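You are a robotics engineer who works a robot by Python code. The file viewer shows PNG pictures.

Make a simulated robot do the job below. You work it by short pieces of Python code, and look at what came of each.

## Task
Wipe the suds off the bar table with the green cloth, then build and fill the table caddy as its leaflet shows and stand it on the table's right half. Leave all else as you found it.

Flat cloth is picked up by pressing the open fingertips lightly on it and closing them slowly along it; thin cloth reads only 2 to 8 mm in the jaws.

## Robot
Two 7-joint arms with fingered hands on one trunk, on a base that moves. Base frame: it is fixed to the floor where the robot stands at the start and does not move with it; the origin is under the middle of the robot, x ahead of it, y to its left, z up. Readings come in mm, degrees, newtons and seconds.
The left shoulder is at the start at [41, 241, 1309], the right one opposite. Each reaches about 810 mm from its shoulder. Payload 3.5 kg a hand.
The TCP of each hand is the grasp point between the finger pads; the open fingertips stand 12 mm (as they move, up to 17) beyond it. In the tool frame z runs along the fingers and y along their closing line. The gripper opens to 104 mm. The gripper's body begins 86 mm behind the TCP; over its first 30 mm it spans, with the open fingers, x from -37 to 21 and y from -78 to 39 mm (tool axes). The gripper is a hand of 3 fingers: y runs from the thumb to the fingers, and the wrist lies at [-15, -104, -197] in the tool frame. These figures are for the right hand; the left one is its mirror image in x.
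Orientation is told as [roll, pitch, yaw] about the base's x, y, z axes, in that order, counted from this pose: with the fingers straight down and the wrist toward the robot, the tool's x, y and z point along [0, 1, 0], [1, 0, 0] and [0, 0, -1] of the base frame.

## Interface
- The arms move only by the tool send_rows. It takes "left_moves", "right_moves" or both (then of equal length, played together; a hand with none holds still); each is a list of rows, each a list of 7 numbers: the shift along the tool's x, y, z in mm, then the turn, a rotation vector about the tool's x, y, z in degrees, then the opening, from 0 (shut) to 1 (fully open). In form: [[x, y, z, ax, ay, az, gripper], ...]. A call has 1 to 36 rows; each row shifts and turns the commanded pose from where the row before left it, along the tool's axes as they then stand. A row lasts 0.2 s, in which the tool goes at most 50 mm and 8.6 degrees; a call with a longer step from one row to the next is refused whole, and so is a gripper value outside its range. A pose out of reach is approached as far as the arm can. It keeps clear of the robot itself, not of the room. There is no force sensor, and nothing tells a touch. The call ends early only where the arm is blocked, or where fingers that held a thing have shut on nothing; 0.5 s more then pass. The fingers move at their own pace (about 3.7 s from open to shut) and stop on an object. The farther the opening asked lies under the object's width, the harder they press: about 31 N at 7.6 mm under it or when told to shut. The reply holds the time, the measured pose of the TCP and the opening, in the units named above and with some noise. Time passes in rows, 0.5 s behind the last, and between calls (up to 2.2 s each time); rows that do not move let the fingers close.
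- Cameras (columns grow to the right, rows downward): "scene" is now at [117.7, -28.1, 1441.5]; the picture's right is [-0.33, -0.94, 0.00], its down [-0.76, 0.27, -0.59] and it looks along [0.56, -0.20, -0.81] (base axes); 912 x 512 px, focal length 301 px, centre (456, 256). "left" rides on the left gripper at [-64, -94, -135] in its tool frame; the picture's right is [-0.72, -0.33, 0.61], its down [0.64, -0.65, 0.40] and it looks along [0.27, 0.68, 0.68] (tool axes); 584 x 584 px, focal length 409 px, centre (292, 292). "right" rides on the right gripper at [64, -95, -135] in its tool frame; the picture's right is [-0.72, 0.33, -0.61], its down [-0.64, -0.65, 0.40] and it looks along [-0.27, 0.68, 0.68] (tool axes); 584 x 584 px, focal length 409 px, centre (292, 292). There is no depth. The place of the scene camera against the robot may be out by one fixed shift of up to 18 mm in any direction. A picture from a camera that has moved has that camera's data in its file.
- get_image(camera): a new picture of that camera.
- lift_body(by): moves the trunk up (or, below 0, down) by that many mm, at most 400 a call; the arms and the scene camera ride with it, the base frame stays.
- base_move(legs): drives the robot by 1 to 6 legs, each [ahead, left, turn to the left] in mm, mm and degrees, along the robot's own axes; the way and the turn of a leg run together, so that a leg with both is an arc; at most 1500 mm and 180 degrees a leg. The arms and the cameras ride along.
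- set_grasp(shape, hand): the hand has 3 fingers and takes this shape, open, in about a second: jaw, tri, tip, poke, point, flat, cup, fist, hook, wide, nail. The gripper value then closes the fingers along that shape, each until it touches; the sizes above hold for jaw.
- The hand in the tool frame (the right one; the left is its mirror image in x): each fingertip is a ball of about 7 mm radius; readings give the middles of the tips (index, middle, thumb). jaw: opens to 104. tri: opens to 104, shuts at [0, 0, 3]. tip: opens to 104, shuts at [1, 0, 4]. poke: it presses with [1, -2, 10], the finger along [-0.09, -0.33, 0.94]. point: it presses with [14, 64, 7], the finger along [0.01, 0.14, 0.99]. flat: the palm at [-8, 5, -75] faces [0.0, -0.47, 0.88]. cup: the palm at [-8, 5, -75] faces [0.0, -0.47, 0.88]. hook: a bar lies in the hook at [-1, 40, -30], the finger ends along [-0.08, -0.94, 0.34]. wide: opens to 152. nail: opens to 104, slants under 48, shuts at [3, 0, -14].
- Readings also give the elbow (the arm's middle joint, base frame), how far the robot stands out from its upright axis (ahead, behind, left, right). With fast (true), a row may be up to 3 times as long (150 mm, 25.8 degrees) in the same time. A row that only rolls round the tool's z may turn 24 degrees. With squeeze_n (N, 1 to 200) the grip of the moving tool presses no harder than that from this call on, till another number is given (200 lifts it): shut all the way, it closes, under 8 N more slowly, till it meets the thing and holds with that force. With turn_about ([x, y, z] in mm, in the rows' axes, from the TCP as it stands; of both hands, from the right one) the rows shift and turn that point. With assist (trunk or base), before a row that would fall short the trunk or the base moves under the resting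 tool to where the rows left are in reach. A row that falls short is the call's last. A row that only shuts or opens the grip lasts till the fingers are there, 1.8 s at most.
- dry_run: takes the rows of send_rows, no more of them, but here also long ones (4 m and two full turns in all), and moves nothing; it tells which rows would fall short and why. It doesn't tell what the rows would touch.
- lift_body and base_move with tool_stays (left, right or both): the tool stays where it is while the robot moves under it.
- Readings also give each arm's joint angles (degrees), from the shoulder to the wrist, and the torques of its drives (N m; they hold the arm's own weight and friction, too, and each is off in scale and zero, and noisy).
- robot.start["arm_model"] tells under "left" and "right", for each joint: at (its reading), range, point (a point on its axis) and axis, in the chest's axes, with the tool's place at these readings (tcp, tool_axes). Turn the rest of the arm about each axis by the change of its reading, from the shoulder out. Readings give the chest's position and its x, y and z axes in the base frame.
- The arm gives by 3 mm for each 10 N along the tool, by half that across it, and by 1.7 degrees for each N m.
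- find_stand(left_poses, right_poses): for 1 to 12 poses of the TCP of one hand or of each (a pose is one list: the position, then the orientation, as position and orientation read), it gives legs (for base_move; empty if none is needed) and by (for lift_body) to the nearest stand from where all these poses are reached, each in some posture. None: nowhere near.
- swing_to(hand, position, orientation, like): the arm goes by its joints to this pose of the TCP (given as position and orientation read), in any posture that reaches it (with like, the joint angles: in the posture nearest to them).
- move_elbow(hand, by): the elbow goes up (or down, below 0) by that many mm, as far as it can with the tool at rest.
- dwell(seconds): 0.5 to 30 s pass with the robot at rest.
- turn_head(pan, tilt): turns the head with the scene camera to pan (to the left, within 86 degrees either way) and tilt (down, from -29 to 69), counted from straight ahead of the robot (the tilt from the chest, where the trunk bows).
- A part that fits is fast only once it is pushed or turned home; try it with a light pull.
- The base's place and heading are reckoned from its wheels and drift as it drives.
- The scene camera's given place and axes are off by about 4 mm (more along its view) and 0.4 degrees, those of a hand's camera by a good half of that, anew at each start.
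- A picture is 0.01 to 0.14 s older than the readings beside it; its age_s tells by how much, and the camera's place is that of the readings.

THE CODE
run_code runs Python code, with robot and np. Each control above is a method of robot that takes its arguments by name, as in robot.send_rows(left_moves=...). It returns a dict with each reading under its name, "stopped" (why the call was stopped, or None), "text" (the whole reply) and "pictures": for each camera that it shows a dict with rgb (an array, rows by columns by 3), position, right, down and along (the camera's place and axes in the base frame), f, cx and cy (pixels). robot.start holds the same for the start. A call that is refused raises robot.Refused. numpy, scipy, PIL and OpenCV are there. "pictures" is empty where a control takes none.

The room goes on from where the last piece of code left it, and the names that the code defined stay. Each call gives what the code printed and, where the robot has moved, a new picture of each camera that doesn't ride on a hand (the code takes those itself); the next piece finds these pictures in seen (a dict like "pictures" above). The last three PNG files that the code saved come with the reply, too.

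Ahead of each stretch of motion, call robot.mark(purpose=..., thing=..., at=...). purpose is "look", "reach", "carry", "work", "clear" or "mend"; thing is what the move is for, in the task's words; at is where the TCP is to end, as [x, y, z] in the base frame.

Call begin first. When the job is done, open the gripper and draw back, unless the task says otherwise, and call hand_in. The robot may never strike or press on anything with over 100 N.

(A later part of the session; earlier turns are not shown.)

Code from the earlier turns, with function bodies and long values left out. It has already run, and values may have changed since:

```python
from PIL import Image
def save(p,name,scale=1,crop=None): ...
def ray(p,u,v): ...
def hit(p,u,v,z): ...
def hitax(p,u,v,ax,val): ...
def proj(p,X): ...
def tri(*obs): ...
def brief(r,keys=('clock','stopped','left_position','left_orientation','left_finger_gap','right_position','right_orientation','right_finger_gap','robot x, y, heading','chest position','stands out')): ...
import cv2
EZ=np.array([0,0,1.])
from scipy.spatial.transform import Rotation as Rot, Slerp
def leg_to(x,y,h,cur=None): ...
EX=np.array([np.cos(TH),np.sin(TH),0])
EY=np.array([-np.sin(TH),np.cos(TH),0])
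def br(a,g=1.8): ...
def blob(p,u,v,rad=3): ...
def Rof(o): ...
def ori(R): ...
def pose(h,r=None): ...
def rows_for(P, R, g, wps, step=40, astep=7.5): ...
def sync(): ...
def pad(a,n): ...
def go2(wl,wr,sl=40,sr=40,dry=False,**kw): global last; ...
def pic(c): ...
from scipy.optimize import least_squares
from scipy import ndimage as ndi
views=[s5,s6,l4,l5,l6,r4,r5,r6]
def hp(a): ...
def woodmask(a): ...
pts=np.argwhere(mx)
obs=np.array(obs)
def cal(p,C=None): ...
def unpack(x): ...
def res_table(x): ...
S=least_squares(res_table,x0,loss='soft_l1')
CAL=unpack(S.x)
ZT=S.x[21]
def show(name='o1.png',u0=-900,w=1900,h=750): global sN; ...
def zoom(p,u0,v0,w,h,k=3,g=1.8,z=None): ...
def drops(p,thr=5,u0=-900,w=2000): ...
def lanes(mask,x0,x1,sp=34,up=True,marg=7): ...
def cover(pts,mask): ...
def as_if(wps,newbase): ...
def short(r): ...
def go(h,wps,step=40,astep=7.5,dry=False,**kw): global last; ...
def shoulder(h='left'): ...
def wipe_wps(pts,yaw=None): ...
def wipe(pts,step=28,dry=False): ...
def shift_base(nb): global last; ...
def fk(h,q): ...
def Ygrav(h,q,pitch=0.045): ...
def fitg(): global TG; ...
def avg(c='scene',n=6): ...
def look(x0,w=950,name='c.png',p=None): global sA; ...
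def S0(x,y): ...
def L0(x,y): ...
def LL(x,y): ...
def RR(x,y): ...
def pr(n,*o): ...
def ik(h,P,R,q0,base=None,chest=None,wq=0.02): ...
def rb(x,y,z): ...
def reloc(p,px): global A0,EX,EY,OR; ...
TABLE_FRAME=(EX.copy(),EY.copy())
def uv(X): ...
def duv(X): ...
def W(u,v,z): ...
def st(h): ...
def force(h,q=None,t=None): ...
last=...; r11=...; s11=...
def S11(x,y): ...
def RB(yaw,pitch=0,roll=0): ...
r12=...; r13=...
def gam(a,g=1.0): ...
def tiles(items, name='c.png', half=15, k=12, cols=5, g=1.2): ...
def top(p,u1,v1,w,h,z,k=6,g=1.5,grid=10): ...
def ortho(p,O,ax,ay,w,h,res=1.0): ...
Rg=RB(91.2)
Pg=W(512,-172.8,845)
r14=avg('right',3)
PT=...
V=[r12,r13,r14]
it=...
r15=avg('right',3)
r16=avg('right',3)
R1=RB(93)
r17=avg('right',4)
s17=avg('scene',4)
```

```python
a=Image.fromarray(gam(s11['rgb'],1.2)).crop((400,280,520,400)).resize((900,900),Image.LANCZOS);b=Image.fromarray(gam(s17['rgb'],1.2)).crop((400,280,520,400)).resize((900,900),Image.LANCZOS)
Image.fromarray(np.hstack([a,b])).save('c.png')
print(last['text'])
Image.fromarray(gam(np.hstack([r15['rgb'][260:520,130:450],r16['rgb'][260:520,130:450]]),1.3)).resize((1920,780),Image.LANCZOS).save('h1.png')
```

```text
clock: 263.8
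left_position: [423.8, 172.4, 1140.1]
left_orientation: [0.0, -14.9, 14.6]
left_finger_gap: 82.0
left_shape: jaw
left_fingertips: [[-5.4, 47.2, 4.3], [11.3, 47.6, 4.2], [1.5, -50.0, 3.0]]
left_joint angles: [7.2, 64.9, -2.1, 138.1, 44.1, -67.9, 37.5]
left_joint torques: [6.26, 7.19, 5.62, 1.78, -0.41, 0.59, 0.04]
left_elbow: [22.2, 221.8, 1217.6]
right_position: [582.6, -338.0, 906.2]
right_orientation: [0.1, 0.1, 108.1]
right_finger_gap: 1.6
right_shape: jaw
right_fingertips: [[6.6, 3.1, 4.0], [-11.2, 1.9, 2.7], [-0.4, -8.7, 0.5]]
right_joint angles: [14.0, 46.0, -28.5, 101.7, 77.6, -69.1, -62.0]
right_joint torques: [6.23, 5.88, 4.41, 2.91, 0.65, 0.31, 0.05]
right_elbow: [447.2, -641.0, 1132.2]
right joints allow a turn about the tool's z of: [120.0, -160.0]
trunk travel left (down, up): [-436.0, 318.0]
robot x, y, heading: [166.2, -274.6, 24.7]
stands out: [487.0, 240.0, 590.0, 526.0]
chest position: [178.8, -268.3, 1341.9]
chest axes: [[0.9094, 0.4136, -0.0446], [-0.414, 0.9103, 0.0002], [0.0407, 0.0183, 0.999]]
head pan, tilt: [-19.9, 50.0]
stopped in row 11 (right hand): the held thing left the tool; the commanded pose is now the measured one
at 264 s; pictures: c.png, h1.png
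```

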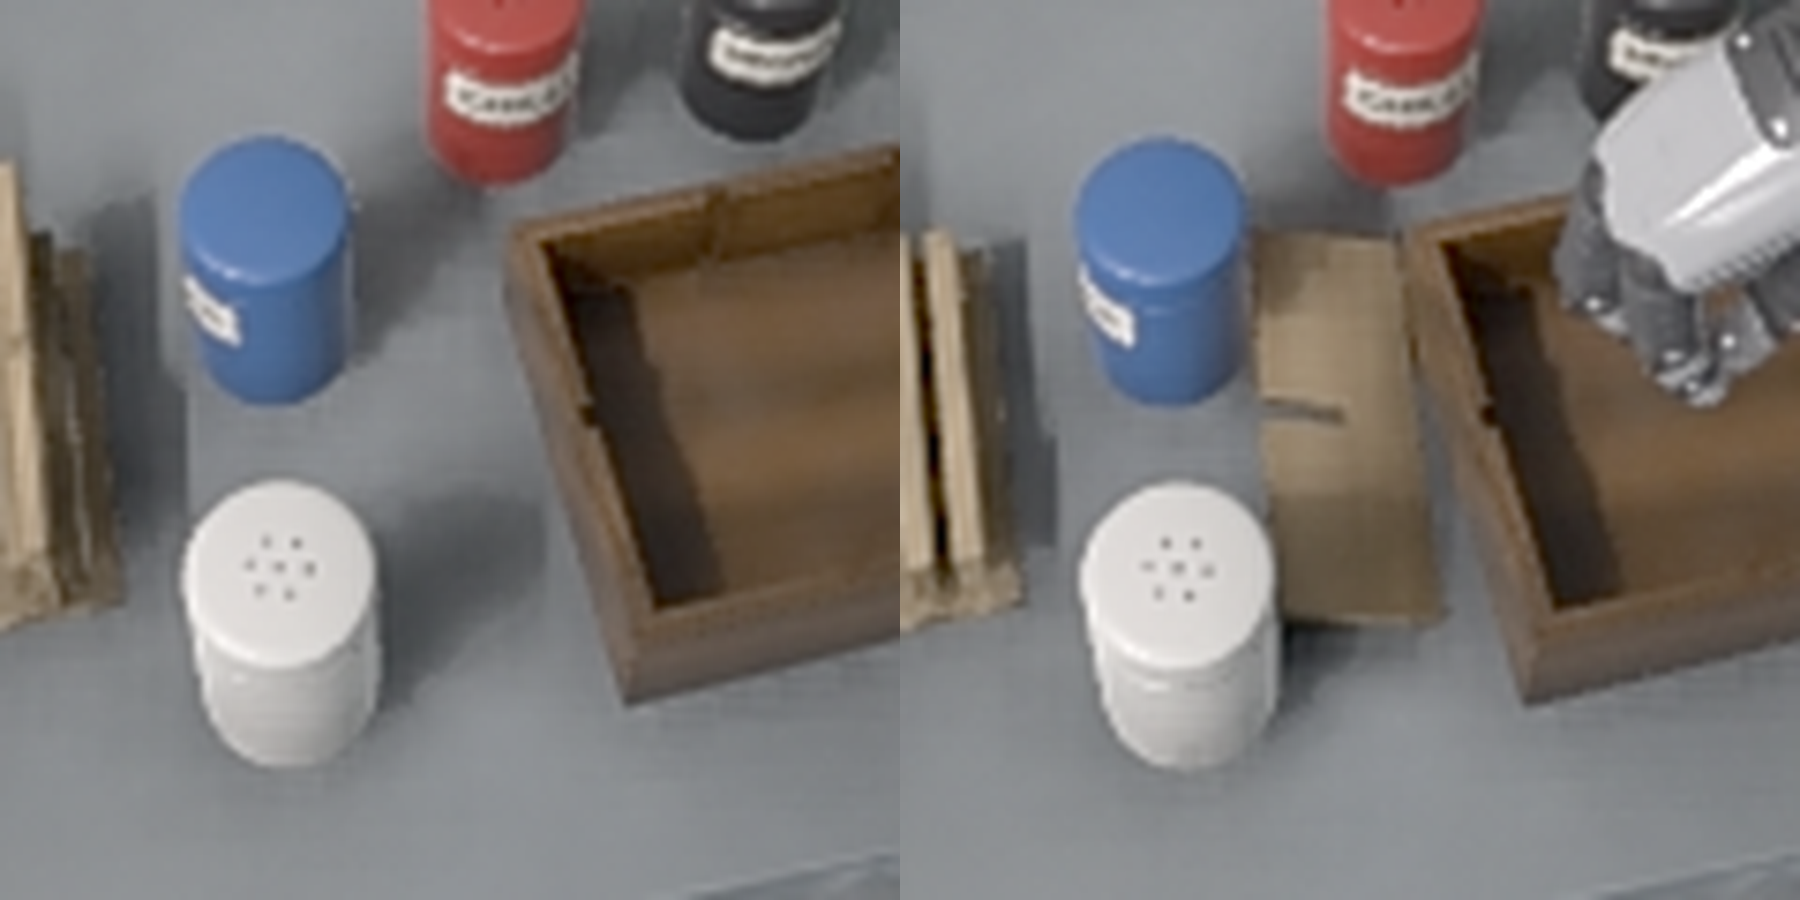

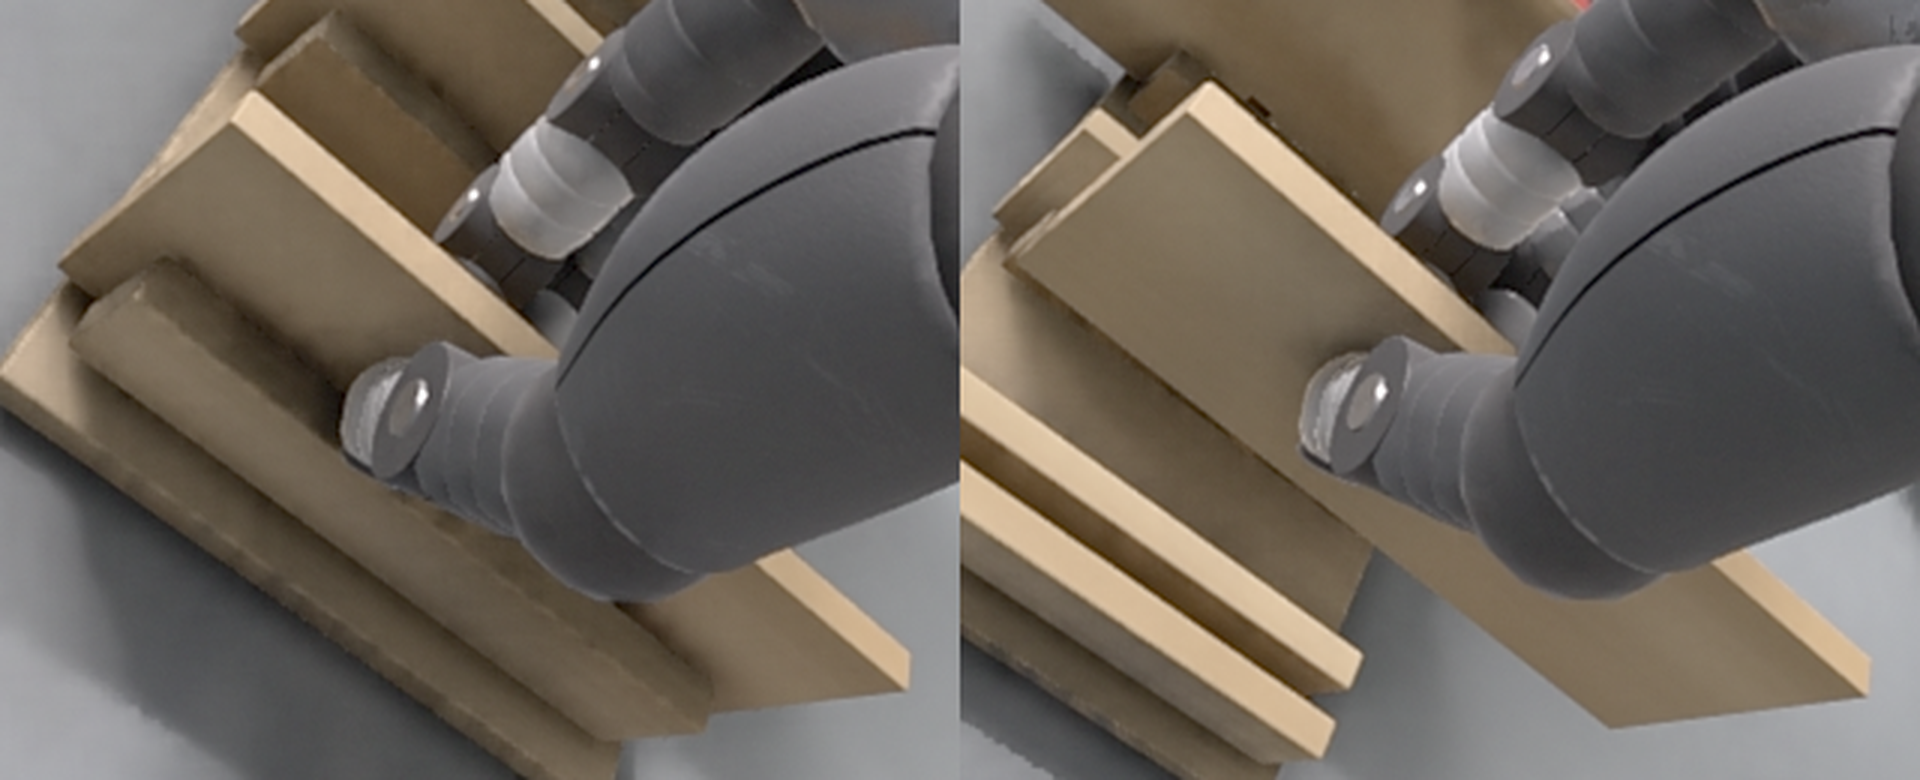

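```python
def Tm(x):  # pose in bench coordinates: u,v,z, roll(about u), pitch(about v), yaw
    B=np.stack([EX,EY,EZ],1);return W(*x[:3]),B@Rot.from_euler('xyz',x[3:6],degrees=True).as_matrix()
def samp(img,q): return np.stack([ndi.map_coordinates(img[...,c],[q[...,1]-.5,q[...,0]-.5],order=1,mode='nearest') for c in range(3)],-1)
def find_edges(p,segs,rad=2.5,thr=2.5,sp=3,ok=None):
    img=np.sqrt(np.asarray(p['rgb'],float)+2)*10;out=[]
    for k,(A,B) in enumerate(segs):
        a,b=proj(p,A),proj(p,B);L=np.linalg.norm(b-a)
        if L<2: continue
        d=(b-a)/L;n=np.array([-d[1],d[0]]);N=max(2,min(25,int(L/sp)))
        for t in (np.arange(N)+.5)/N:
            q=proj(p,A+(B-A)*t)
            if not(4<q[0]<img.shape[1]-4 and 4<q[1]<img.shape[0]-4): continue
            if ok is not None and not ok[int(q[1]),int(q[0])]: continue
            s=np.arange(-rad-.75,rad+.76,.25)
            pf=np.mean([samp(img,q+s[:,None]*n+e*d) for e in (-1,0,1)],0)
            g=np.linalg.norm(pf[4:]-pf[:-4],axis=1);s=s[2:-2]
            mx=[i for i in range(1,len(g)-1) if g[i]>=g[i-1] and g[i]>g[i+1] and g[i]>thr]
            if not mx: continue
            i=max(mx,key=lambda i:g[i]*np.exp(-(s[i]/rad)**2));j=slice(max(0,i-3),i+4);w=np.clip(g[j]-.6*g[i],0,None)
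            out.append((k,t,*(q+n*(w@s[j])/w.sum()),*n))
    return np.array(out).reshape(-1,6)
def eres(p,segs,E):
    if len(E)==0: return np.zeros(0)
    S=np.array(segs)[E[:,0].astype(int)];X=S[:,0]+(S[:,1]-S[:,0])*E[:,1:2]
    return ((proj(p,X)-E[:,2:4])*E[:,4:6]).sum(1)
def place(x,segs):
    P,R=Tm(x);return np.array(segs,float)@R.T+P
def draw(p,segs,k=3,crop=None,E=None,g=1.2,col=(255,0,0),im=None):
    x0,y0,x1,y1=crop or (0,0,p['rgb'].shape[1],p['rgb'].shape[0])
    if im is None: im=cv2.resize(gam(p['rgb'],g)[y0:y1,x0:x1],None,fx=k,fy=k,interpolation=cv2.INTER_CUBIC)
    for A,B in segs: cv2.line(im,*[tuple(np.int32((proj(p,X)-[x0,y0])*k*16-8).tolist()) for X in (A,B)],col,1,cv2.LINE_AA,4)
    if E is not None:
        for e in E: cv2.circle(im,tuple(np.int32((e[2:4]-[x0,y0])*k).tolist()),1,(0,255,0),-1)
    return im
# points first: calibration with the fourth view, and the box
V=[r12,r13,r14,r17]
P17={'hb':(959,483),'hsL':(1059,381),'hi':(1136,471),'d2nL':(1080,511),'hole':(1413,433)}
for k in PT: PT[k]=PT[k][:3]+[tuple(np.array(P17[k])/3) if k in P17 else None]
for k,a,b in [('FL',(249,650),(577,810)),('FLi',(275,682),(593,866)),('FLf',(251,751),(513,969)),('gnL',(243,866),(417,1090)),('gnR',(235,894),(392,1127)),('g2L',(197,1128),(127,1479)),('g2R',(191,1162),(83,1539)),('gfL',(637,931),(951,1478)),('gfR',(638,954),(939,1515)),('gfRf',(573,980),(810,1529)),('white',(432,379),(946,583))]:
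    PT[k]=[tuple(np.array(a)/2.5),None,None,tuple(np.array(b)/3)]
it=[]
for k,a in PT.items():
    if a[3]:
        it+=[(p,*q,k+' %d'%i) for i,(p,q) in enumerate(zip(V,a)) if q and (i==3 or k not in P17)]
        pr(k,*[(cal(p),*q) for p,q in zip(V,a) if q])
tiles(it,cols=9,half=10,k=10)
```

```text
hb [470.6 -29.1 804.3] uv [438.6 -65.9 804.3] [0.5, 0.6, 0.9, 0.8]
hsL [468.3 -23.1 855.1] uv [437.9 -59.5 855.1] [0.8, 0.4, 0.8, 1.3]
hi [507.9 -20.1 857.1] uv [476.9 -66.8 857.1] [0.8, 0.7, 1.2, 1.3]
d2nL [512.4 -69.4 856.3] uv [ 468.5 -115.6  856.3] [0.3, 0.8, 1.2, 1.3]
hole [555.8 489.9 816.2] uv [655.3 413.4 816.2] [0.2, 0.6, 0.4]
FL [ 519.8 -303.8  859.5] uv [ 415.  -343.9  859.5] [0.2, 0.2]
FLi [ 529.5 -307.1  857.9] uv [ 423.5 -349.6  857.9] [0.0, 0.0]
FLf [ 534.7 -310.   822.6] uv [ 427.8 -353.8  822.6] [0.7, 0.7]
gnL [ 545.1 -359.6  864.4] uv [ 425.  -404.4  864.4] [0.5, 0.5]
gnR [ 547.1 -364.7  861.1] uv [ 425.6 -409.8  861.1] [0.0, 0.0]
g2L [ 562.4 -414.6  869.6] uv [ 427.4 -462.   869.6] [0.6, 0.6]
g2R [ 564.7 -420.3  867.3] uv [ 428.2 -468.1  867.3] [0.7, 0.7]
gfL [ 666.3 -306.   832.4] uv [ 555.9 -384.   832.4] [0.6, 0.6]
gfR [ 668.9 -313.   831.9] uv [ 556.6 -391.4  831.9] [1.0, 1.0]
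gfRf [ 688.4 -291.8  747.2] uv [ 580.9 -376.   747.2] [0.4, 0.4]
white [ 519.3 -204.   886.2] uv [ 440.3 -247.4  886.2] [0.5, 0.5]
at 264 s; pictures: c.png
```

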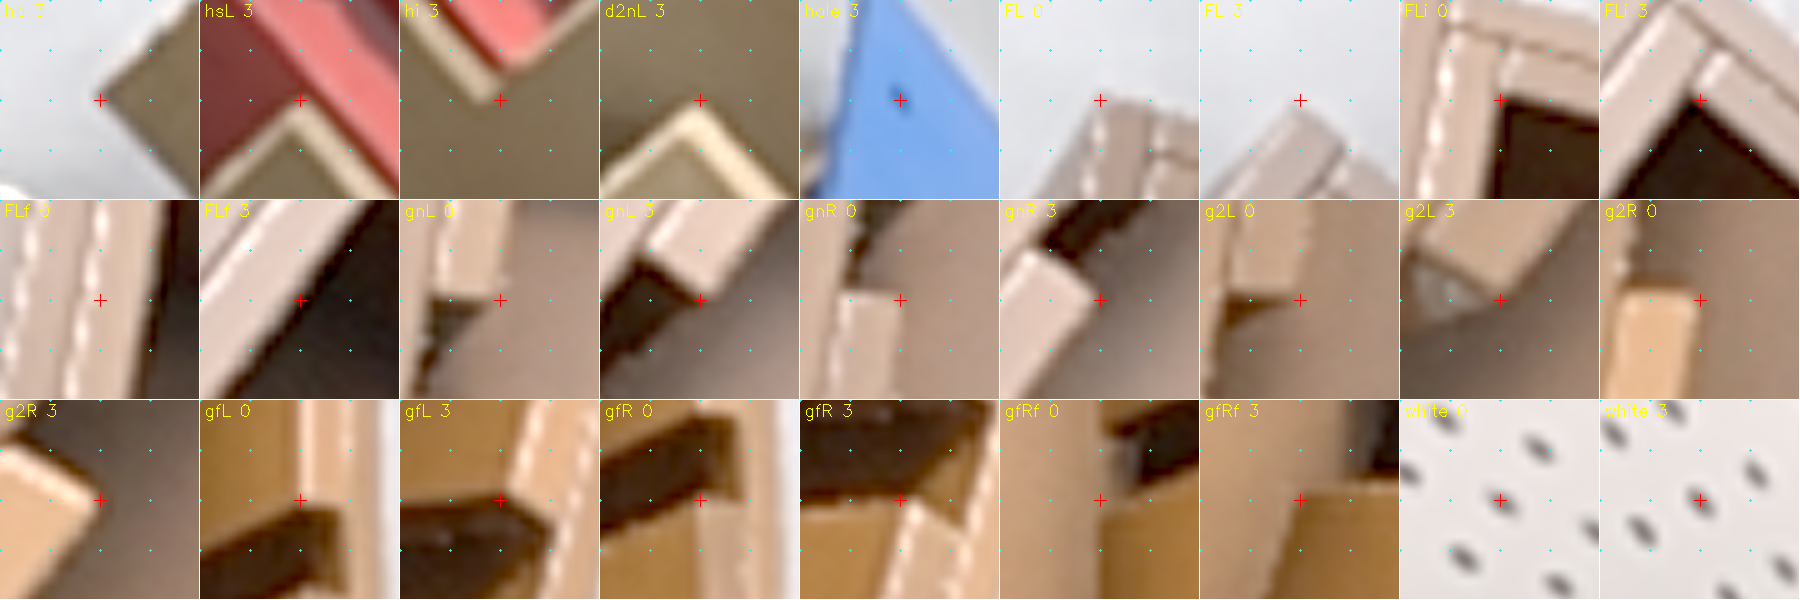

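```python
PT['hb'][3]=(318.9,160.6);PT['hi'][3]=(377.3,157.6);PT['d2nL'][3]=(359.6,170.1)
PT['FL'][0]=(100.1,259.3);PT['FLi'][0]=(110.3,272);PT['FLi'][3]=(197.1,287.6)
for k in ('FLf','gnL','gnR','g2L','g2R','gfL','gfR','gfRf'): PT.pop(k,None)
def proj(p,X):
    d=np.array(X,float)-p['position'];z=d@p['along'];x=(d@p['right'])/z;y=(d@p['down'])/z
    k=1+p.get('k1',0)*np.minimum(x*x+y*y,3)
    return np.stack([p['cx']+p['f']*x*k,p['cy']+p['f']*y*k],-1)
def ray(p,u,v):
    x0,y0=(u-p['cx'])/p['f'],(v-p['cy'])/p['f'];x,y=x0,y0
    for i in range(6): k=1+p.get('k1',0)*(x*x+y*y);x,y=x0/k,y0/k
    d=p['along']+p['right']*x+p['down']*y;return np.array(p['position'],float),d/np.linalg.norm(d)
def cal(p,C=None,j=None):
    C=C or CAL;c=C[p['cam']]
    if j is None: j=p.get('jit',0)
    e=c[:6]+j
    A=np.stack([p['right'],p['down'],p['along']],1);U,_,Vt=np.linalg.svd(A);A=U@Vt
    q=dict(p);q['position']=p['position']+A@e[:3]
    if p['cam']=='scene': q['position']=q['position']+Rot.from_euler('z',p['state']['robot x, y, heading'][2],degrees=True).apply(C['shift'])
    A=A@Rot.from_rotvec(np.radians(e[3:])).as_matrix();q['right'],q['down'],q['along']=A.T
    if len(c)>6: q['f']=p['f']*(1+c[6]/100);q['k1']=c[7]/100
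    return q
# box: local x away from the robot, y to the left, z=0 at the rim
def box_segs(d,which='all'):
    a,b,t,g,pt,H=d  # inner half depth, inner half length, wall, groove, groove centre, inner height
    S=[];m=2
    for y0,y1 in ((b-m,pt+g/2+1),(pt-g/2-1,-pt+g/2+1),(-pt-g/2-1,-b+m)):
        S+=[[(-a,y0,0),(-a,y1,0)],[(a,y0,0),(a,y1,0)],[(a,y0,-H),(a,y1,-H)]]
    for x0,x1 in ((-a+m,-g/2-1),(g/2+1,a-m)): S+=[[(x0,b,0),(x1,b,0)],[(x0,-b,0),(x1,-b,0)]]
    S+=[[(a+t,b+t-m,0),(a+t,-b-t+m,0)],[(-a-t+m,b+t,0),(a+t-m,b+t,0)]]
    if which=='all':
        for y in (pt+g/2,pt-g/2,-pt+g/2,-pt-g/2): S+=[[(-a-.8,y,0),(-a-3.2,y,0)],[(a,y,-3),(a,y,-H+3)]]
        for x in (-g/2,g/2): S+=[[(x,b,-3),(x,b,-H+3)],[(x,b+.8,0),(x,b+3.2,0)],[(x,-b-.8,0),(x,-b-3.2,0)]]
    return S
def handmask(p):
    a=cv2.GaussianBlur(np.asarray(p['rgb'],np.float32),(0,0),1);m=np.ones(a.shape[:2],np.uint8)
    return m
def polymask(polys,sc,shape=(584,584),grow=3):
    m=np.zeros(shape,np.uint8)
    for q in polys: cv2.fillPoly(m,[np.int32(np.array(q)/sc)],1)
    return ~ndi.binary_dilation(m,iterations=grow)
m12=polymask([[(535,1150),(560,1080),(640,1068),(775,1020),(830,880),(1460,470),(1460,1380),(870,1250),(700,1258),(570,1200)]],2.5)
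m17=polymask([[(738,1080),(790,1000),(910,870),(1250,570),(1752,680),(1752,1640),(1440,1210),(1020,1375),(900,1310),(740,1220)]],3)
BV=[(r12,m12,0,'all'),(r17,m17,3,'all'),(s11,None,None,'big')]
names=list(PT);X0=np.array([tri(*[(cal(p),*q) for p,q in zip(V,PT[k]) if q])[0] for k in names])
EXt,EYt=TABLE_FRAME
sigc=np.array([2.5,2.5,5,.3,.3,.3,.5,.3]+[1.5,1.5,5,.2,.2,.2,.5,.5]*2+[9,9,9])
def unp(x): return {'scene':x[:8],'left':x[8:16],'right':x[16:24],'shift':x[24:27]}
nQ=len(pts)*2;nP=len(names)*3
xx=np.r_[CAL['scene'][:6],0,0,CAL['left'][:6],0,0,CAL['right'][:6],0,0,CAL['shift'],ZT,[489,-427,846,3.1],[59,89,8,7,31,47],np.zeros(24),X0.ravel()]
Qt=S.x[22:].copy()
def tabres(C,z):
    # points eliminated: each is the mean of its hits
    Hs=np.zeros((len(obs),3));cs=[cal(p,C) for p in views];Wt=np.zeros(len(obs))
    for j,c in enumerate(cs):
        i=obs[:,1]==j;x=(obs[i,2]-c['cx'])/c['f'];y=(obs[i,3]-c['cy'])/c['f'];k=1+c['k1']*(x*x+y*y)
        d=c['along']+np.outer(x/k,c['right'])+np.outer(y/k,c['down']);s=(z-c['position'][2])/d[:,2];Hs[i]=c['position']+d*s[:,None];Wt[i]=1/np.hypot(0.5*s/c['f']*np.linalg.norm(d,axis=1)/abs(d[:,2]),0.7)
    k=obs[:,0].astype(int);M_=np.stack([np.bincount(k,Hs[:,a]*Wt**2)/np.maximum(np.bincount(k,Wt**2),1e-9) for a in (0,1)],1)
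    return ((Hs[:,:2]-M_[k])*Wt[:,None]).ravel()
def bsegs(x,w): return place([*x[28:31],0,0,x[31]],box_segs(x[32:38],w))
def allres(x,Es,parts=False):
    C=unp(x);J=x[38:62].reshape(4,6);X=x[62:].reshape(-1,3);cs=[cal(p,C,j) for p,j in zip(V,J)]
    rp=np.concatenate([(proj(c,X[i])-q)/0.4 for i,k in enumerate(names) for c,q in zip(cs,PT[k]) if q])
    re=[eres(cs[j] if j is not None else cal(p,C),bsegs(x,w),E)/1.0 for (p,m,j,w),E in zip(BV,Es)]
    out=[tabres(C,x[27]),rp,*re,x[:27]/sigc,(J/[.3,.3,.3,.06,.06,.06]).ravel(),(x[32:38]-[59,89,8,7,31,47])/5]
    return out if parts else np.concatenate(out)
for rad in (7,4,2.5,2):
    C=unp(xx);J=xx[38:62].reshape(4,6)
    Es=[find_edges(cal(p,C,J[j] if j is not None else 0),bsegs(xx,w),rad if j is not None else min(rad,2),ok=m) for p,m,j,w in BV]
    S2=least_squares(allres,xx,args=(Es,),loss='soft_l1',max_nfev=15);xx=S2.x
    print([round(float(np.median(abs(r))),2) for r in allres(xx,Es,True)],xx[27:38].round(2).tolist())
print({k:v.round(2).tolist() for k,v in unp(xx).items()},xx[38:62].round(2).tolist())
print(np.sqrt(np.diag(np.linalg.inv(S2.jac.T@S2.jac)))[:38].round(2).tolist())
for k,X in zip(names,xx[62:].reshape(-1,3)): print(k,uv(X))
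C=unp(xx);J=xx[38:62].reshape(4,6)
Image.fromarray(np.hstack([draw(cal(r12,C,J[0]),bsegs(xx,'all'),3,(0,244,300,584),Es[0]),draw(cal(r17,C,J[3]),bsegs(xx,'all'),3,(0,244,350,584),Es[1])])).save('c.png')
Image.fromarray(draw(cal(s11,C),bsegs(xx,'all'),10,(455,280,585,385),Es[2])).save('h1.png')
```

```text
[0.11, 0.26, 0.3, 0.32, 0.2, 0.32, 0.53, 0.1] [1001.36, 487.11, -428.23, 848.53, 3.13, 59.45, 88.35, 7.86, 7.1, 30.4, 41.1]
[0.11, 0.27, 0.27, 0.27, 0.26, 0.35, 0.58, 0.11] [1001.35, 487.13, -428.03, 848.43, 3.03, 59.59, 88.35, 7.98, 7.11, 30.5, 41.03]
[0.11, 0.23, 0.24, 0.24, 0.24, 0.37, 0.52, 0.14] [1001.07, 486.97, -427.82, 847.4, 3.06, 59.76, 88.33, 7.99, 7.25, 29.83, 41.19]
[0.12, 0.22, 0.2, 0.12, 0.23, 0.36, 0.63, 0.15] [1000.76, 486.94, -427.65, 846.39, 3.07, 59.93, 88.43, 7.95, 7.07, 29.34, 41.28]
{'scene': [-3.8, 0.23, 0.89, 0.16, -0.22, -0.06, -0.05, -0.1], 'left': [-0.68, 0.06, 0.97, 0.07, -0.01, 0.08, -0.1, -0.08], 'right': [-1.77, 0.8, 6.78, 0.06, 0.05, 0.24, 0.46, -0.2], 'shift': [2.93, -6.14, -11.83]} [-0.15, -0.07, -1.12, -0.03, -0.02, 0.09, -0.41, 0.19, -0.11, -0.06, -0.06, 0.02, 0.15, -0.93, 0.2, 0.02, 0.01, 0.0, 0.24, 0.49, 0.11, 0.04, 0.05, -0.09]
[3.76, 2.39, 4.37, 0.12, 0.14, 0.08, 0.42, 0.27, 1.34, 1.21, 2.74, 0.14, 0.15, 0.08, 0.46, 0.47, 1.36, 1.2, 1.75, 0.1, 0.1, 0.09, 0.32, 0.32, 3.55, 4.22, 4.47, 1.87, 1.12, 0.89, 2.13, 0.11, 0.3, 0.42, 0.13, 0.18, 0.21, 0.31]
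hb [436.7 -68.3 805.5]
hsL [436.2 -62.8 856.8]
hsR [436.8 -69.6 857.4]
hi [475.1 -68.1 856.9]
d2nL [ 466.5 -118.3  857.4]
d2nR [ 466.8 -124.7  857.6]
d1nL [ 466.8 -174.1  857.8]
d1nR [ 467.3 -178.8  856.6]
d1nB [ 467.  -179.   806.4]
d1fR [ 594.7 -177.8  856.2]
d1fL [ 593.4 -172.5  857.1]
rackF [ 593.3 -193.5  801. ]
hole [649.6 394.4 820. ]
d2nB [ 467.2 -123.   805. ]
FL [ 414.1 -336.6  848.5]
FLi [ 422.4 -343.9  848.7]
white [ 439.7 -242.3  882. ]
at 264 s; pictures: c.png, h1.png
```

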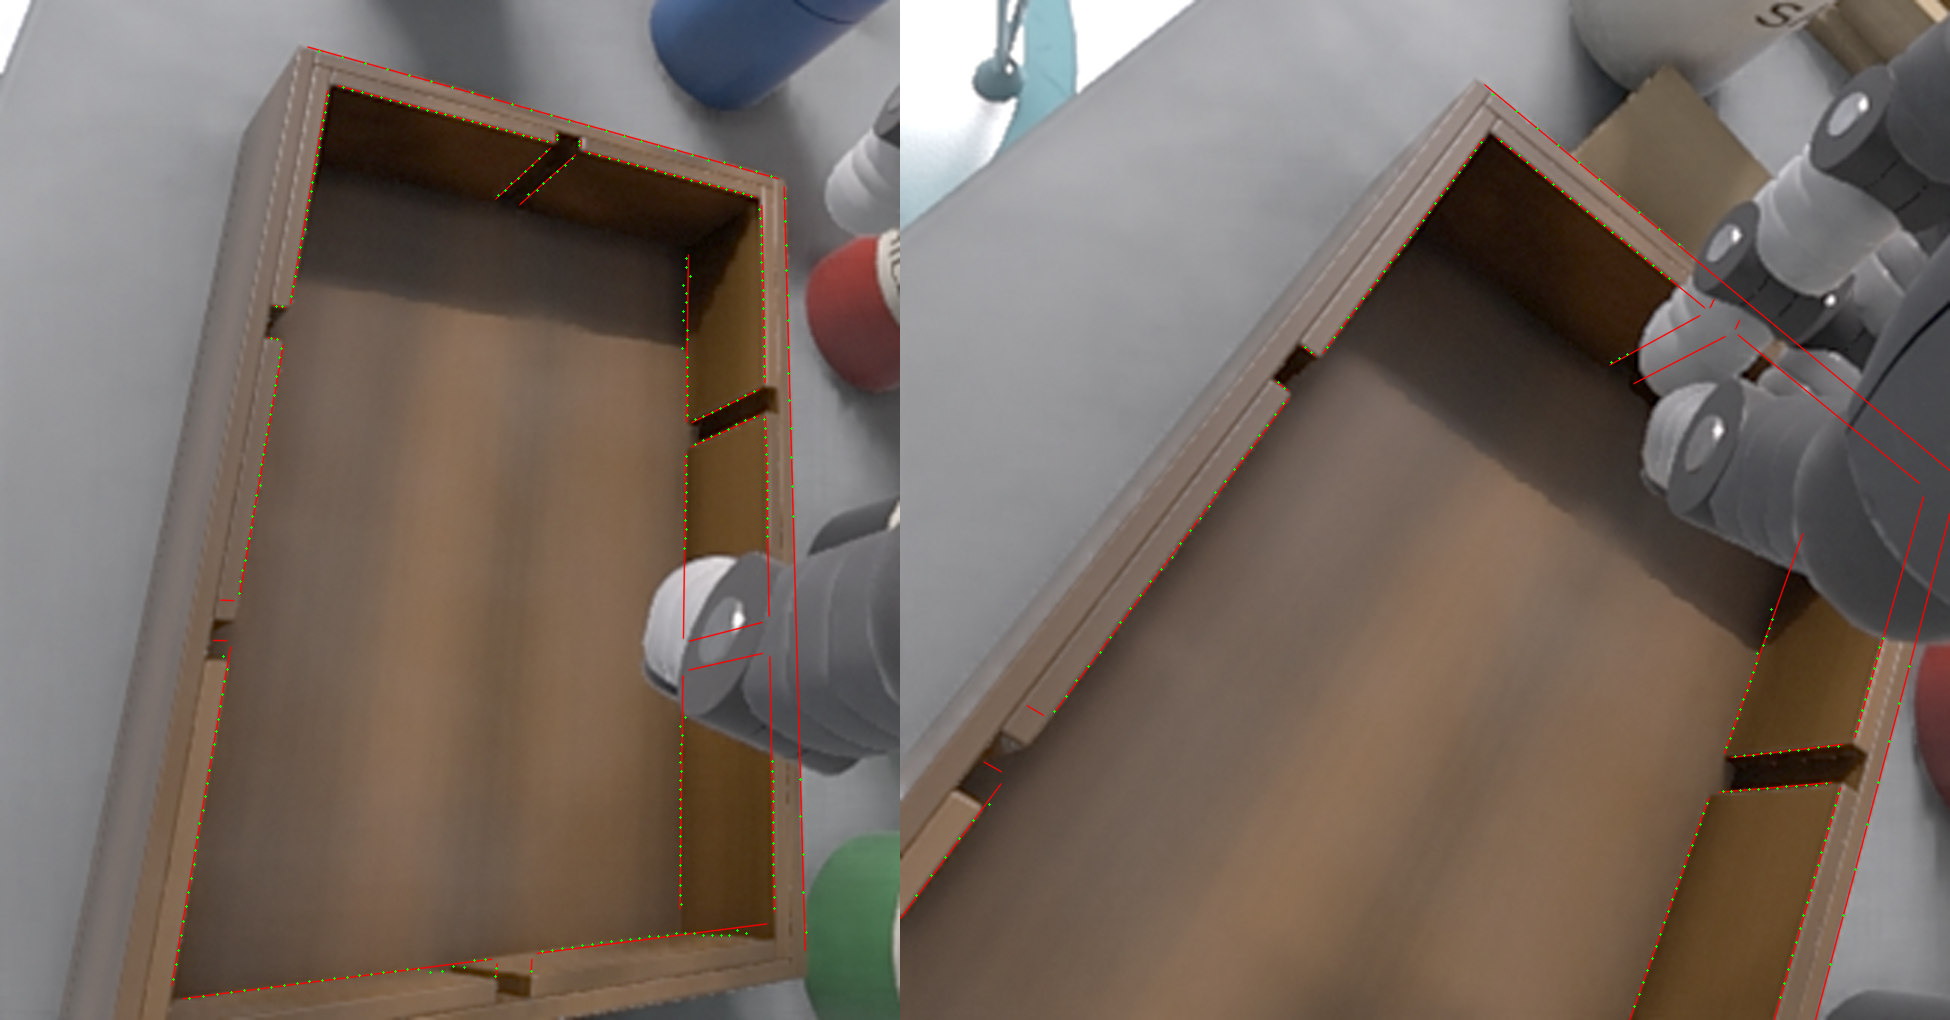

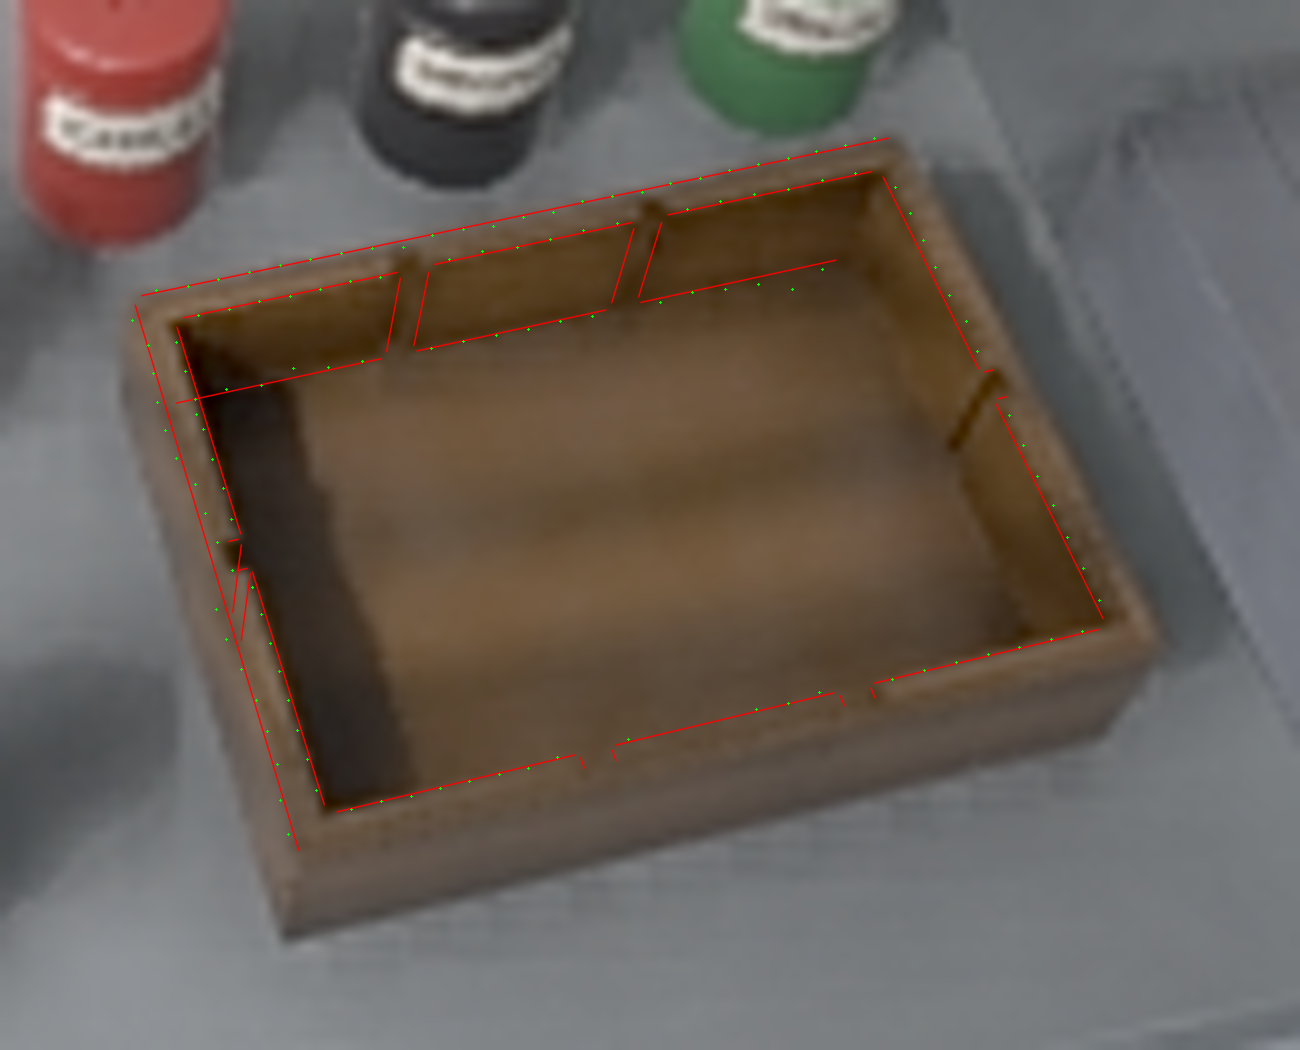

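```python
_bs=box_segs
def box_segs(d,which='all',_bs=_bs):
    a,b,t,g,pt,H=d;return _bs(d,which)+[[(-a+25,-b,-H),(-g/2-1,-b,-H)],[(g/2+1,-b,-H),(a-2,-b,-H)]]
TIPO=[]
for p,offs in ((r11,[(0,-1),(1.2,0)]),(r12,[(-1.8,2.5),(-2,3.5)]),(r13,[(-2.8,-.7),(0,2.2)])):
    P,R=pose('right',p['state'])
    for t,o in zip(p['state']['right_fingertips'],offs): TIPO.append((p,P+R@t,proj(p,P+R@t)+o))
def allres2(x,Es):
    C=unp(x);return np.r_[allres(x,Es),np.concatenate([(proj(cal(p,C),X)-q)/1.5 for p,X,q in TIPO])]
xx[29]-=1.9;xx[33]=90.3;xx[36]=31.2
for rad in (3,2.5,2):
    C=unp(xx);J=xx[38:62].reshape(4,6)
    Es=[find_edges(cal(p,C,J[j] if j is not None else 0),bsegs(xx,w),rad if j is not None else min(rad,1.5),ok=m) for p,m,j,w in BV]
    S2=least_squares(allres2,xx,args=(Es,),loss='soft_l1',max_nfev=20);xx=S2.x
    print([round(float(np.median(abs(r))),2) for r in allres(xx,Es,True)],xx[27:38].round(2).tolist())
print({k:v.round(2).tolist() for k,v in unp(xx).items()},xx[38:62].round(2).tolist())
for k,X in zip(names,xx[62:].reshape(-1,3)): print(k,uv(X))
CAL=unp(xx.copy());J=xx[38:62].reshape(4,6).copy()
for p,j in zip(V,J): p['jit']=j
BOX=np.array([*xx[28:31],0,0,xx[31]]);BD=xx[32:38].copy()
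Image.fromarray(np.hstack([draw(cal(r12),bsegs(xx,'all'),3,(0,244,300,584),Es[0]),draw(cal(r17),bsegs(xx,'all'),3,(0,244,350,584),Es[1])])).save('c.png')
print('bench',uv(hit(cal(s11),455+28.5,280+94.2,800)),uv(hit(cal(r12),244/3,244+132/3,800)),uv(place(BOX,[[(-BD[0]-8,BD[1]+8,0)]*2])[0,0]))
s17=avg('scene',12)
tiles([(s17,458,337,'plate'),(r17,255,295,'r17')],'h1.png',half=35,k=13,cols=2)
```

```text
[0.11, 0.22, 0.2, 0.15, 0.21, 0.33, 0.57, 0.08] [1003.11, 488.19, -428.8, 848.71, 3.13, 59.64, 89.64, 7.9, 7.08, 30.83, 41.12]
[0.11, 0.23, 0.18, 0.16, 0.18, 0.3, 0.57, 0.07] [1003.07, 488.17, -428.75, 848.87, 3.13, 59.57, 89.51, 7.9, 7.06, 30.79, 41.07]
[0.11, 0.23, 0.18, 0.16, 0.16, 0.3, 0.56, 0.07] [1003.08, 488.22, -428.74, 848.81, 3.14, 59.59, 89.53, 7.9, 7.05, 30.79, 41.07]
{'scene': [-7.51, 0.33, 0.12, 0.09, -0.22, -0.08, -0.18, -0.05], 'left': [-0.96, -0.58, -0.79, 0.14, -0.03, 0.06, -0.18, -0.12], 'right': [0.29, 0.13, 8.1, 0.04, 0.06, 0.2, 0.01, -0.22], 'shift': [4.28, -10.94, -10.05]} [-0.36, -0.18, -0.45, -0.01, -0.02, 0.09, -0.38, 0.3, -0.06, -0.07, -0.06, 0.01, 0.13, -0.57, 0.12, 0.02, 0.01, 0.0, 0.3, 0.94, 0.05, 0.01, 0.03, -0.13]
hb [438.1 -67.  806.4]
hsL [437.5 -61.4 857.7]
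hsR [438.2 -68.  858.2]
hi [476.5 -66.7 857.9]
d2nL [ 468.  -116.9  858.3]
d2nR [ 468.3 -123.2  858.3]
d1nL [ 468.4 -172.6  858.4]
d1nR [ 468.8 -177.4  857.3]
d1nB [ 468.5 -177.7  807.1]
d1fR [ 596.5 -176.4  857.1]
d1fL [ 595.2 -171.2  857.9]
rackF [ 595.1 -192.3  801.8]
hole [650.7 395.  822.1]
d2nB [ 468.6 -121.6  805.7]
FL [ 415.6 -336.3  850.3]
FLi [ 423.9 -343.6  850.6]
white [ 441.1 -242.2  883.6]
bench [ 415.  -335.5  800. ] [ 415.7 -335.1  800. ] [ 415.4 -335.1  848.8]
at 264 s; pictures: c.png, h1.png
```

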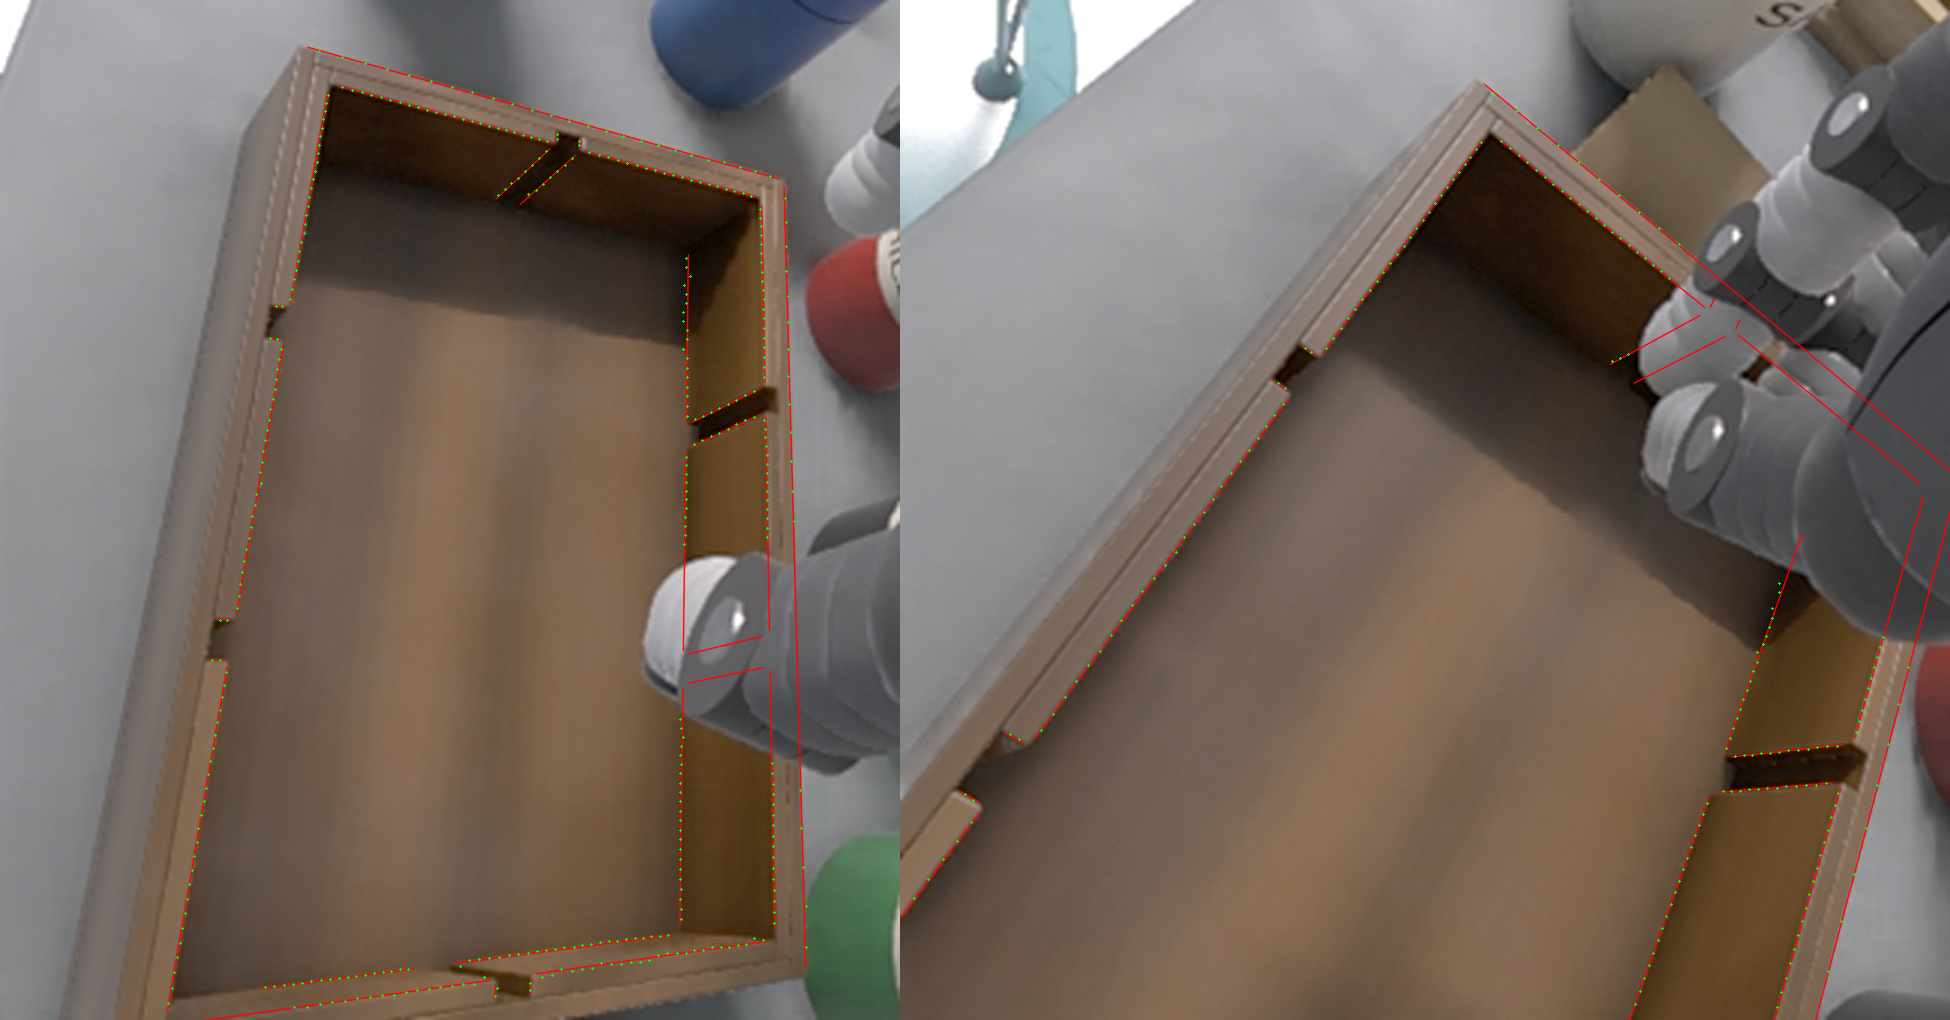

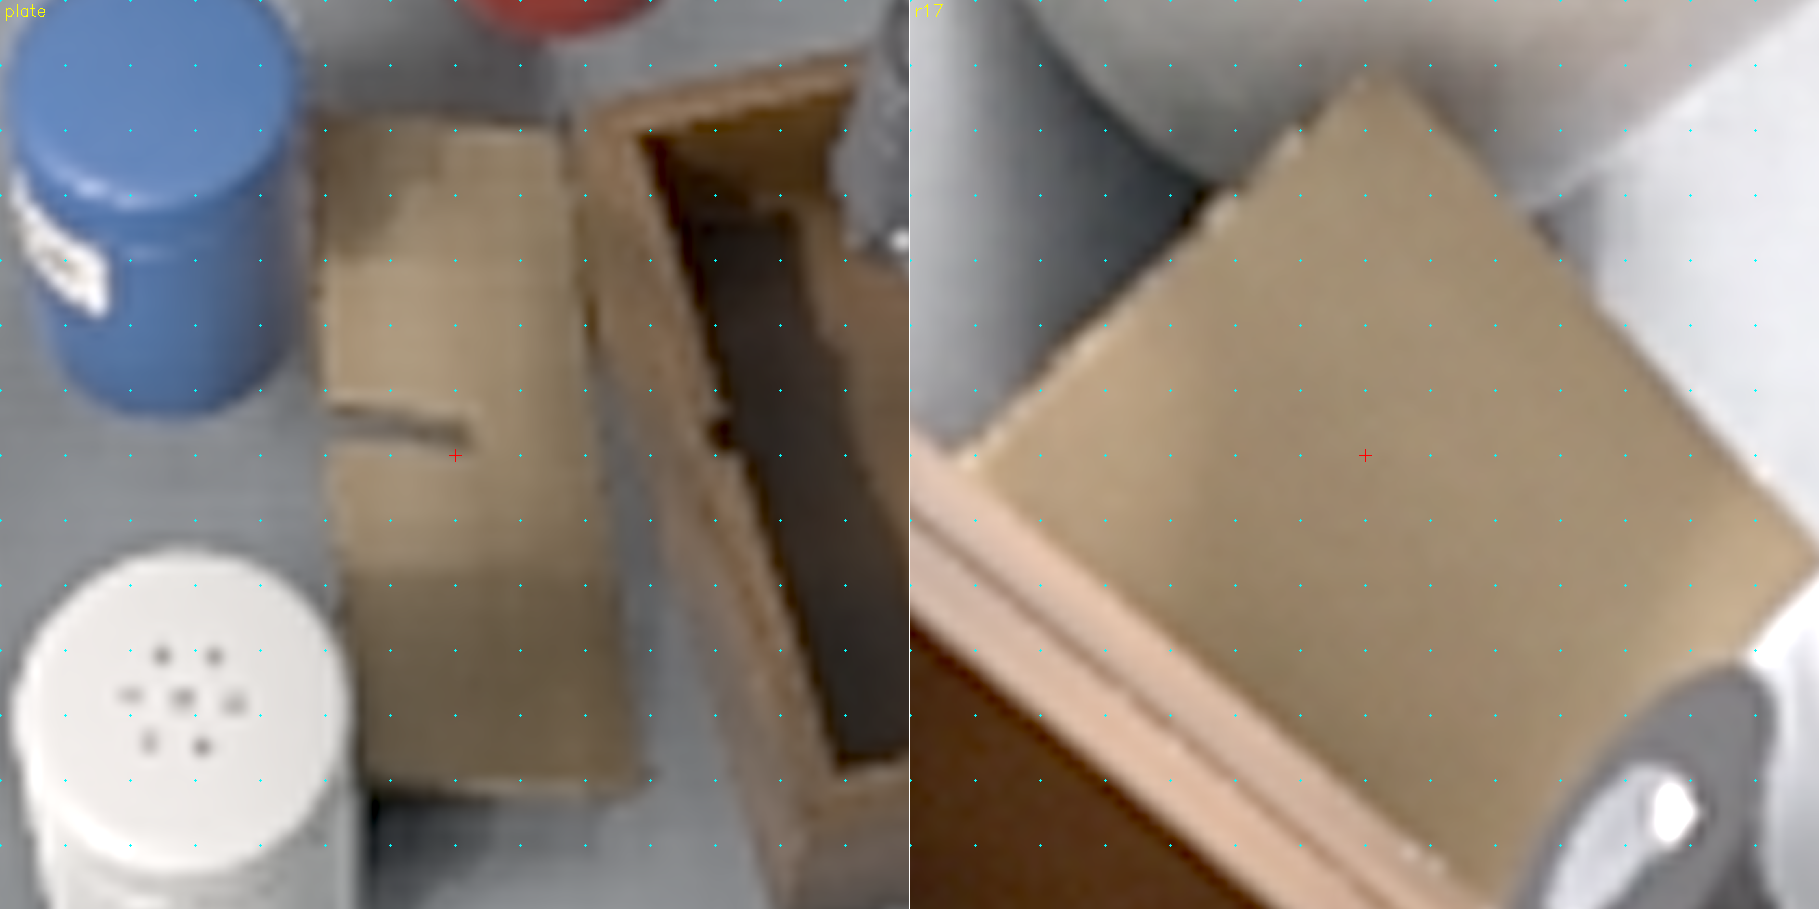

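```python
DD=np.array([126.8,51.0,5.8])
pr('near slot-side corner',(cal(s17),450.3,361.6),(cal(r17),255.5,264.8))
def fit_pose(x0,obsl,rads=(4,2.5,1.5),pts=None,prior=None,thr=2.5):
    # obsl: (pic, local segs, mask)
    x=np.array(x0,float);cs=[cal(p) for p,_,_ in obsl]
    pw=np.array(prior if prior is not None else [30,30,30,30,30,30.])
    if pts: x=least_squares(lambda x:np.r_[np.concatenate([proj(cal(p),place(x,[[X,X]])[0,0])-q for p,X,q in pts]),(x-x0)/pw],x).x
    for rad in rads:
        Es=[find_edges(c,place(x,sg),rad,thr,ok=m) for c,(p,sg,m) in zip(cs,obsl)]
        s=least_squares(lambda y:np.r_[np.concatenate([eres(c,place(y,sg),E)/0.4 for c,(p,sg,m),E in zip(cs,obsl,Es)]),(y-x0)/pw],x,loss='soft_l1');x=s.x
    print('fit',x.round(2).tolist(),'n',[len(E) for E in Es],'med',round(float(np.median(abs(s.fun)))*.4,2),'sd',np.sqrt(np.diag(np.linalg.inv(s.jac.T@s.jac))).round(2).tolist())
    return x,Es
def div_segs(D=None,left=True):
    l,h,t=DD if D is None else D;l/=2;t/=2
    S=[[(-l+1,-t,h),(l-1,-t,h)],[(-l+1,-t,0),(l-1,-t,0)],[(-l,-t,1),(-l,-t,h-1)],[(l,-t,1),(l,-t,h-1)]]
    if left: S+=[[(-l+1,t,h),(l-1,t,h)],[(-l,-t+1,h),(-l,t-1,h)],[(l,-t+1,h),(l,t-1,h)]]
    return S
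l,h,t=DD/[2,1,2]
xF,Es=fit_pose([490,-310,803,-50,0,0],[(s17,div_segs(left=False),None),(r17,[[(-l+1,-t,h),(-l+45,-t,h)],[(-l,-t,15),(-l,-t,h-1)]],m17)],(1.5,1),
  pts=[(s17,(l,-t,h),(446.5,311.1)),(s17,(l,-t,0),(465.8,312)),(s17,(-l,-t,0),(472.1,362.4)),(s17,(-l,-t,h),(450.3,361.6)),(r17,(-l,-t,h),(255.5,264.8))])
print(uv(place(xF,[[(-l,-t,h),(l,-t,h)],[(-l,t,0),(l,t,0)]])))
mH=polymask([[(1320-934,640),(1335-934,605),(1375-934,592),(1440-934,605),(1480-934,520),(1650-934,440),(934,370),(934,870),(1720-934,630),(1490-934,738),(1415-934,705),(1330-934,668)]],1.6)
xs=[]
for p,dz in ((r14,0),(r15,0),(r16,94)):
    sg=div_segs()
    if dz==0: sg[1]=[(-l+.5,-t,0),(-l+5,-t,0)];sg[3]=[(l,-t,22),(l,-t,h-1)]
    pts_=[(p,(-l,-t,h),(200.3,303.3)),(p,(l,-t,h),(429.8,492.7)),(p,(-l,-t,0),(146,348.7))] if p is r14 else [(p,(-l,-t,h),(130+231/3,260+123/3)),(p,(l,-t,h),(130+908/3,260+690/3)),(p,(-l,-t,0),(130+58/3,260+265/3))] if p is r15 else [(p,(-l,-t,h),(130+227/3,260+110/3)),(p,(l,-t,h),(130+908/3,260+697/3)),(p,(-l,-t,0),(130+55/3,260+266/3)),(p,(l,-t,0),(130+650/3,260+729/3))]
    x,E=fit_pose([532,-174,806.5+dz,0,0,1],[(p,sg,mH)],(2,1.5),pts=pts_);xs.append(draw(cal(p),place(x,sg),2,(130,270,450,520),E[0]))
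    P,R=pose('right',p['state']);Pp,Rp=Tm(x);print('   tips in plate frame',[(Rp.T@(P+R@q-Pp)).round(1).tolist() for q in p['state']['right_fingertips']])
Image.fromarray(np.hstack(xs)).save('c.png')
```

```text
near slot-side corner [ 532.2 -222.   820. ] uv [ 448.1 -268.1  820. ] [0.1, 0.1]
fit [506.48, -321.58, 802.66, -73.62, 0.41, -5.23] n [45, 30] med 0.12 sd [0.16, 0.24, 0.74, 1.13, 0.42, 0.27]
[[[ 447.8 -267.9  820.3]
  [ 574.1 -279.5  819.4]]

 [[ 443.4 -315.   800.3]
  [ 569.7 -326.5  799.4]]]
fit [531.87, -174.66, 806.78, -0.27, 0.16, 0.4] n [70] med 0.08 sd [0.1, 0.15, 0.18, 0.15, 0.12, 0.09]
   tips in plate frame [[-25.8, 22.3, 34.1], [-8.5, 22.8, 34.6], [-19.5, -18.2, 35.0]]
fit [532.49, -175.55, 807.35, -1.96, 0.67, 0.38] n [76] med 0.09 sd [0.1, 0.14, 0.18, 0.15, 0.11, 0.09]
   tips in plate frame [[-22.2, 5.8, 34.9], [-9.5, 6.5, 34.5], [-20.4, -9.2, 35.8]]
fit [532.08, -173.85, 901.62, -2.17, 0.24, -0.65] n [107] med 0.11 sd [0.1, 0.1, 0.17, 0.07, 0.12, 0.08]
   tips in plate frame [[-23.7, 5.5, 35.1], [-8.2, 6.4, 35.2], [-18.4, -9.5, 36.0]]
at 264 s; pictures: c.png
```

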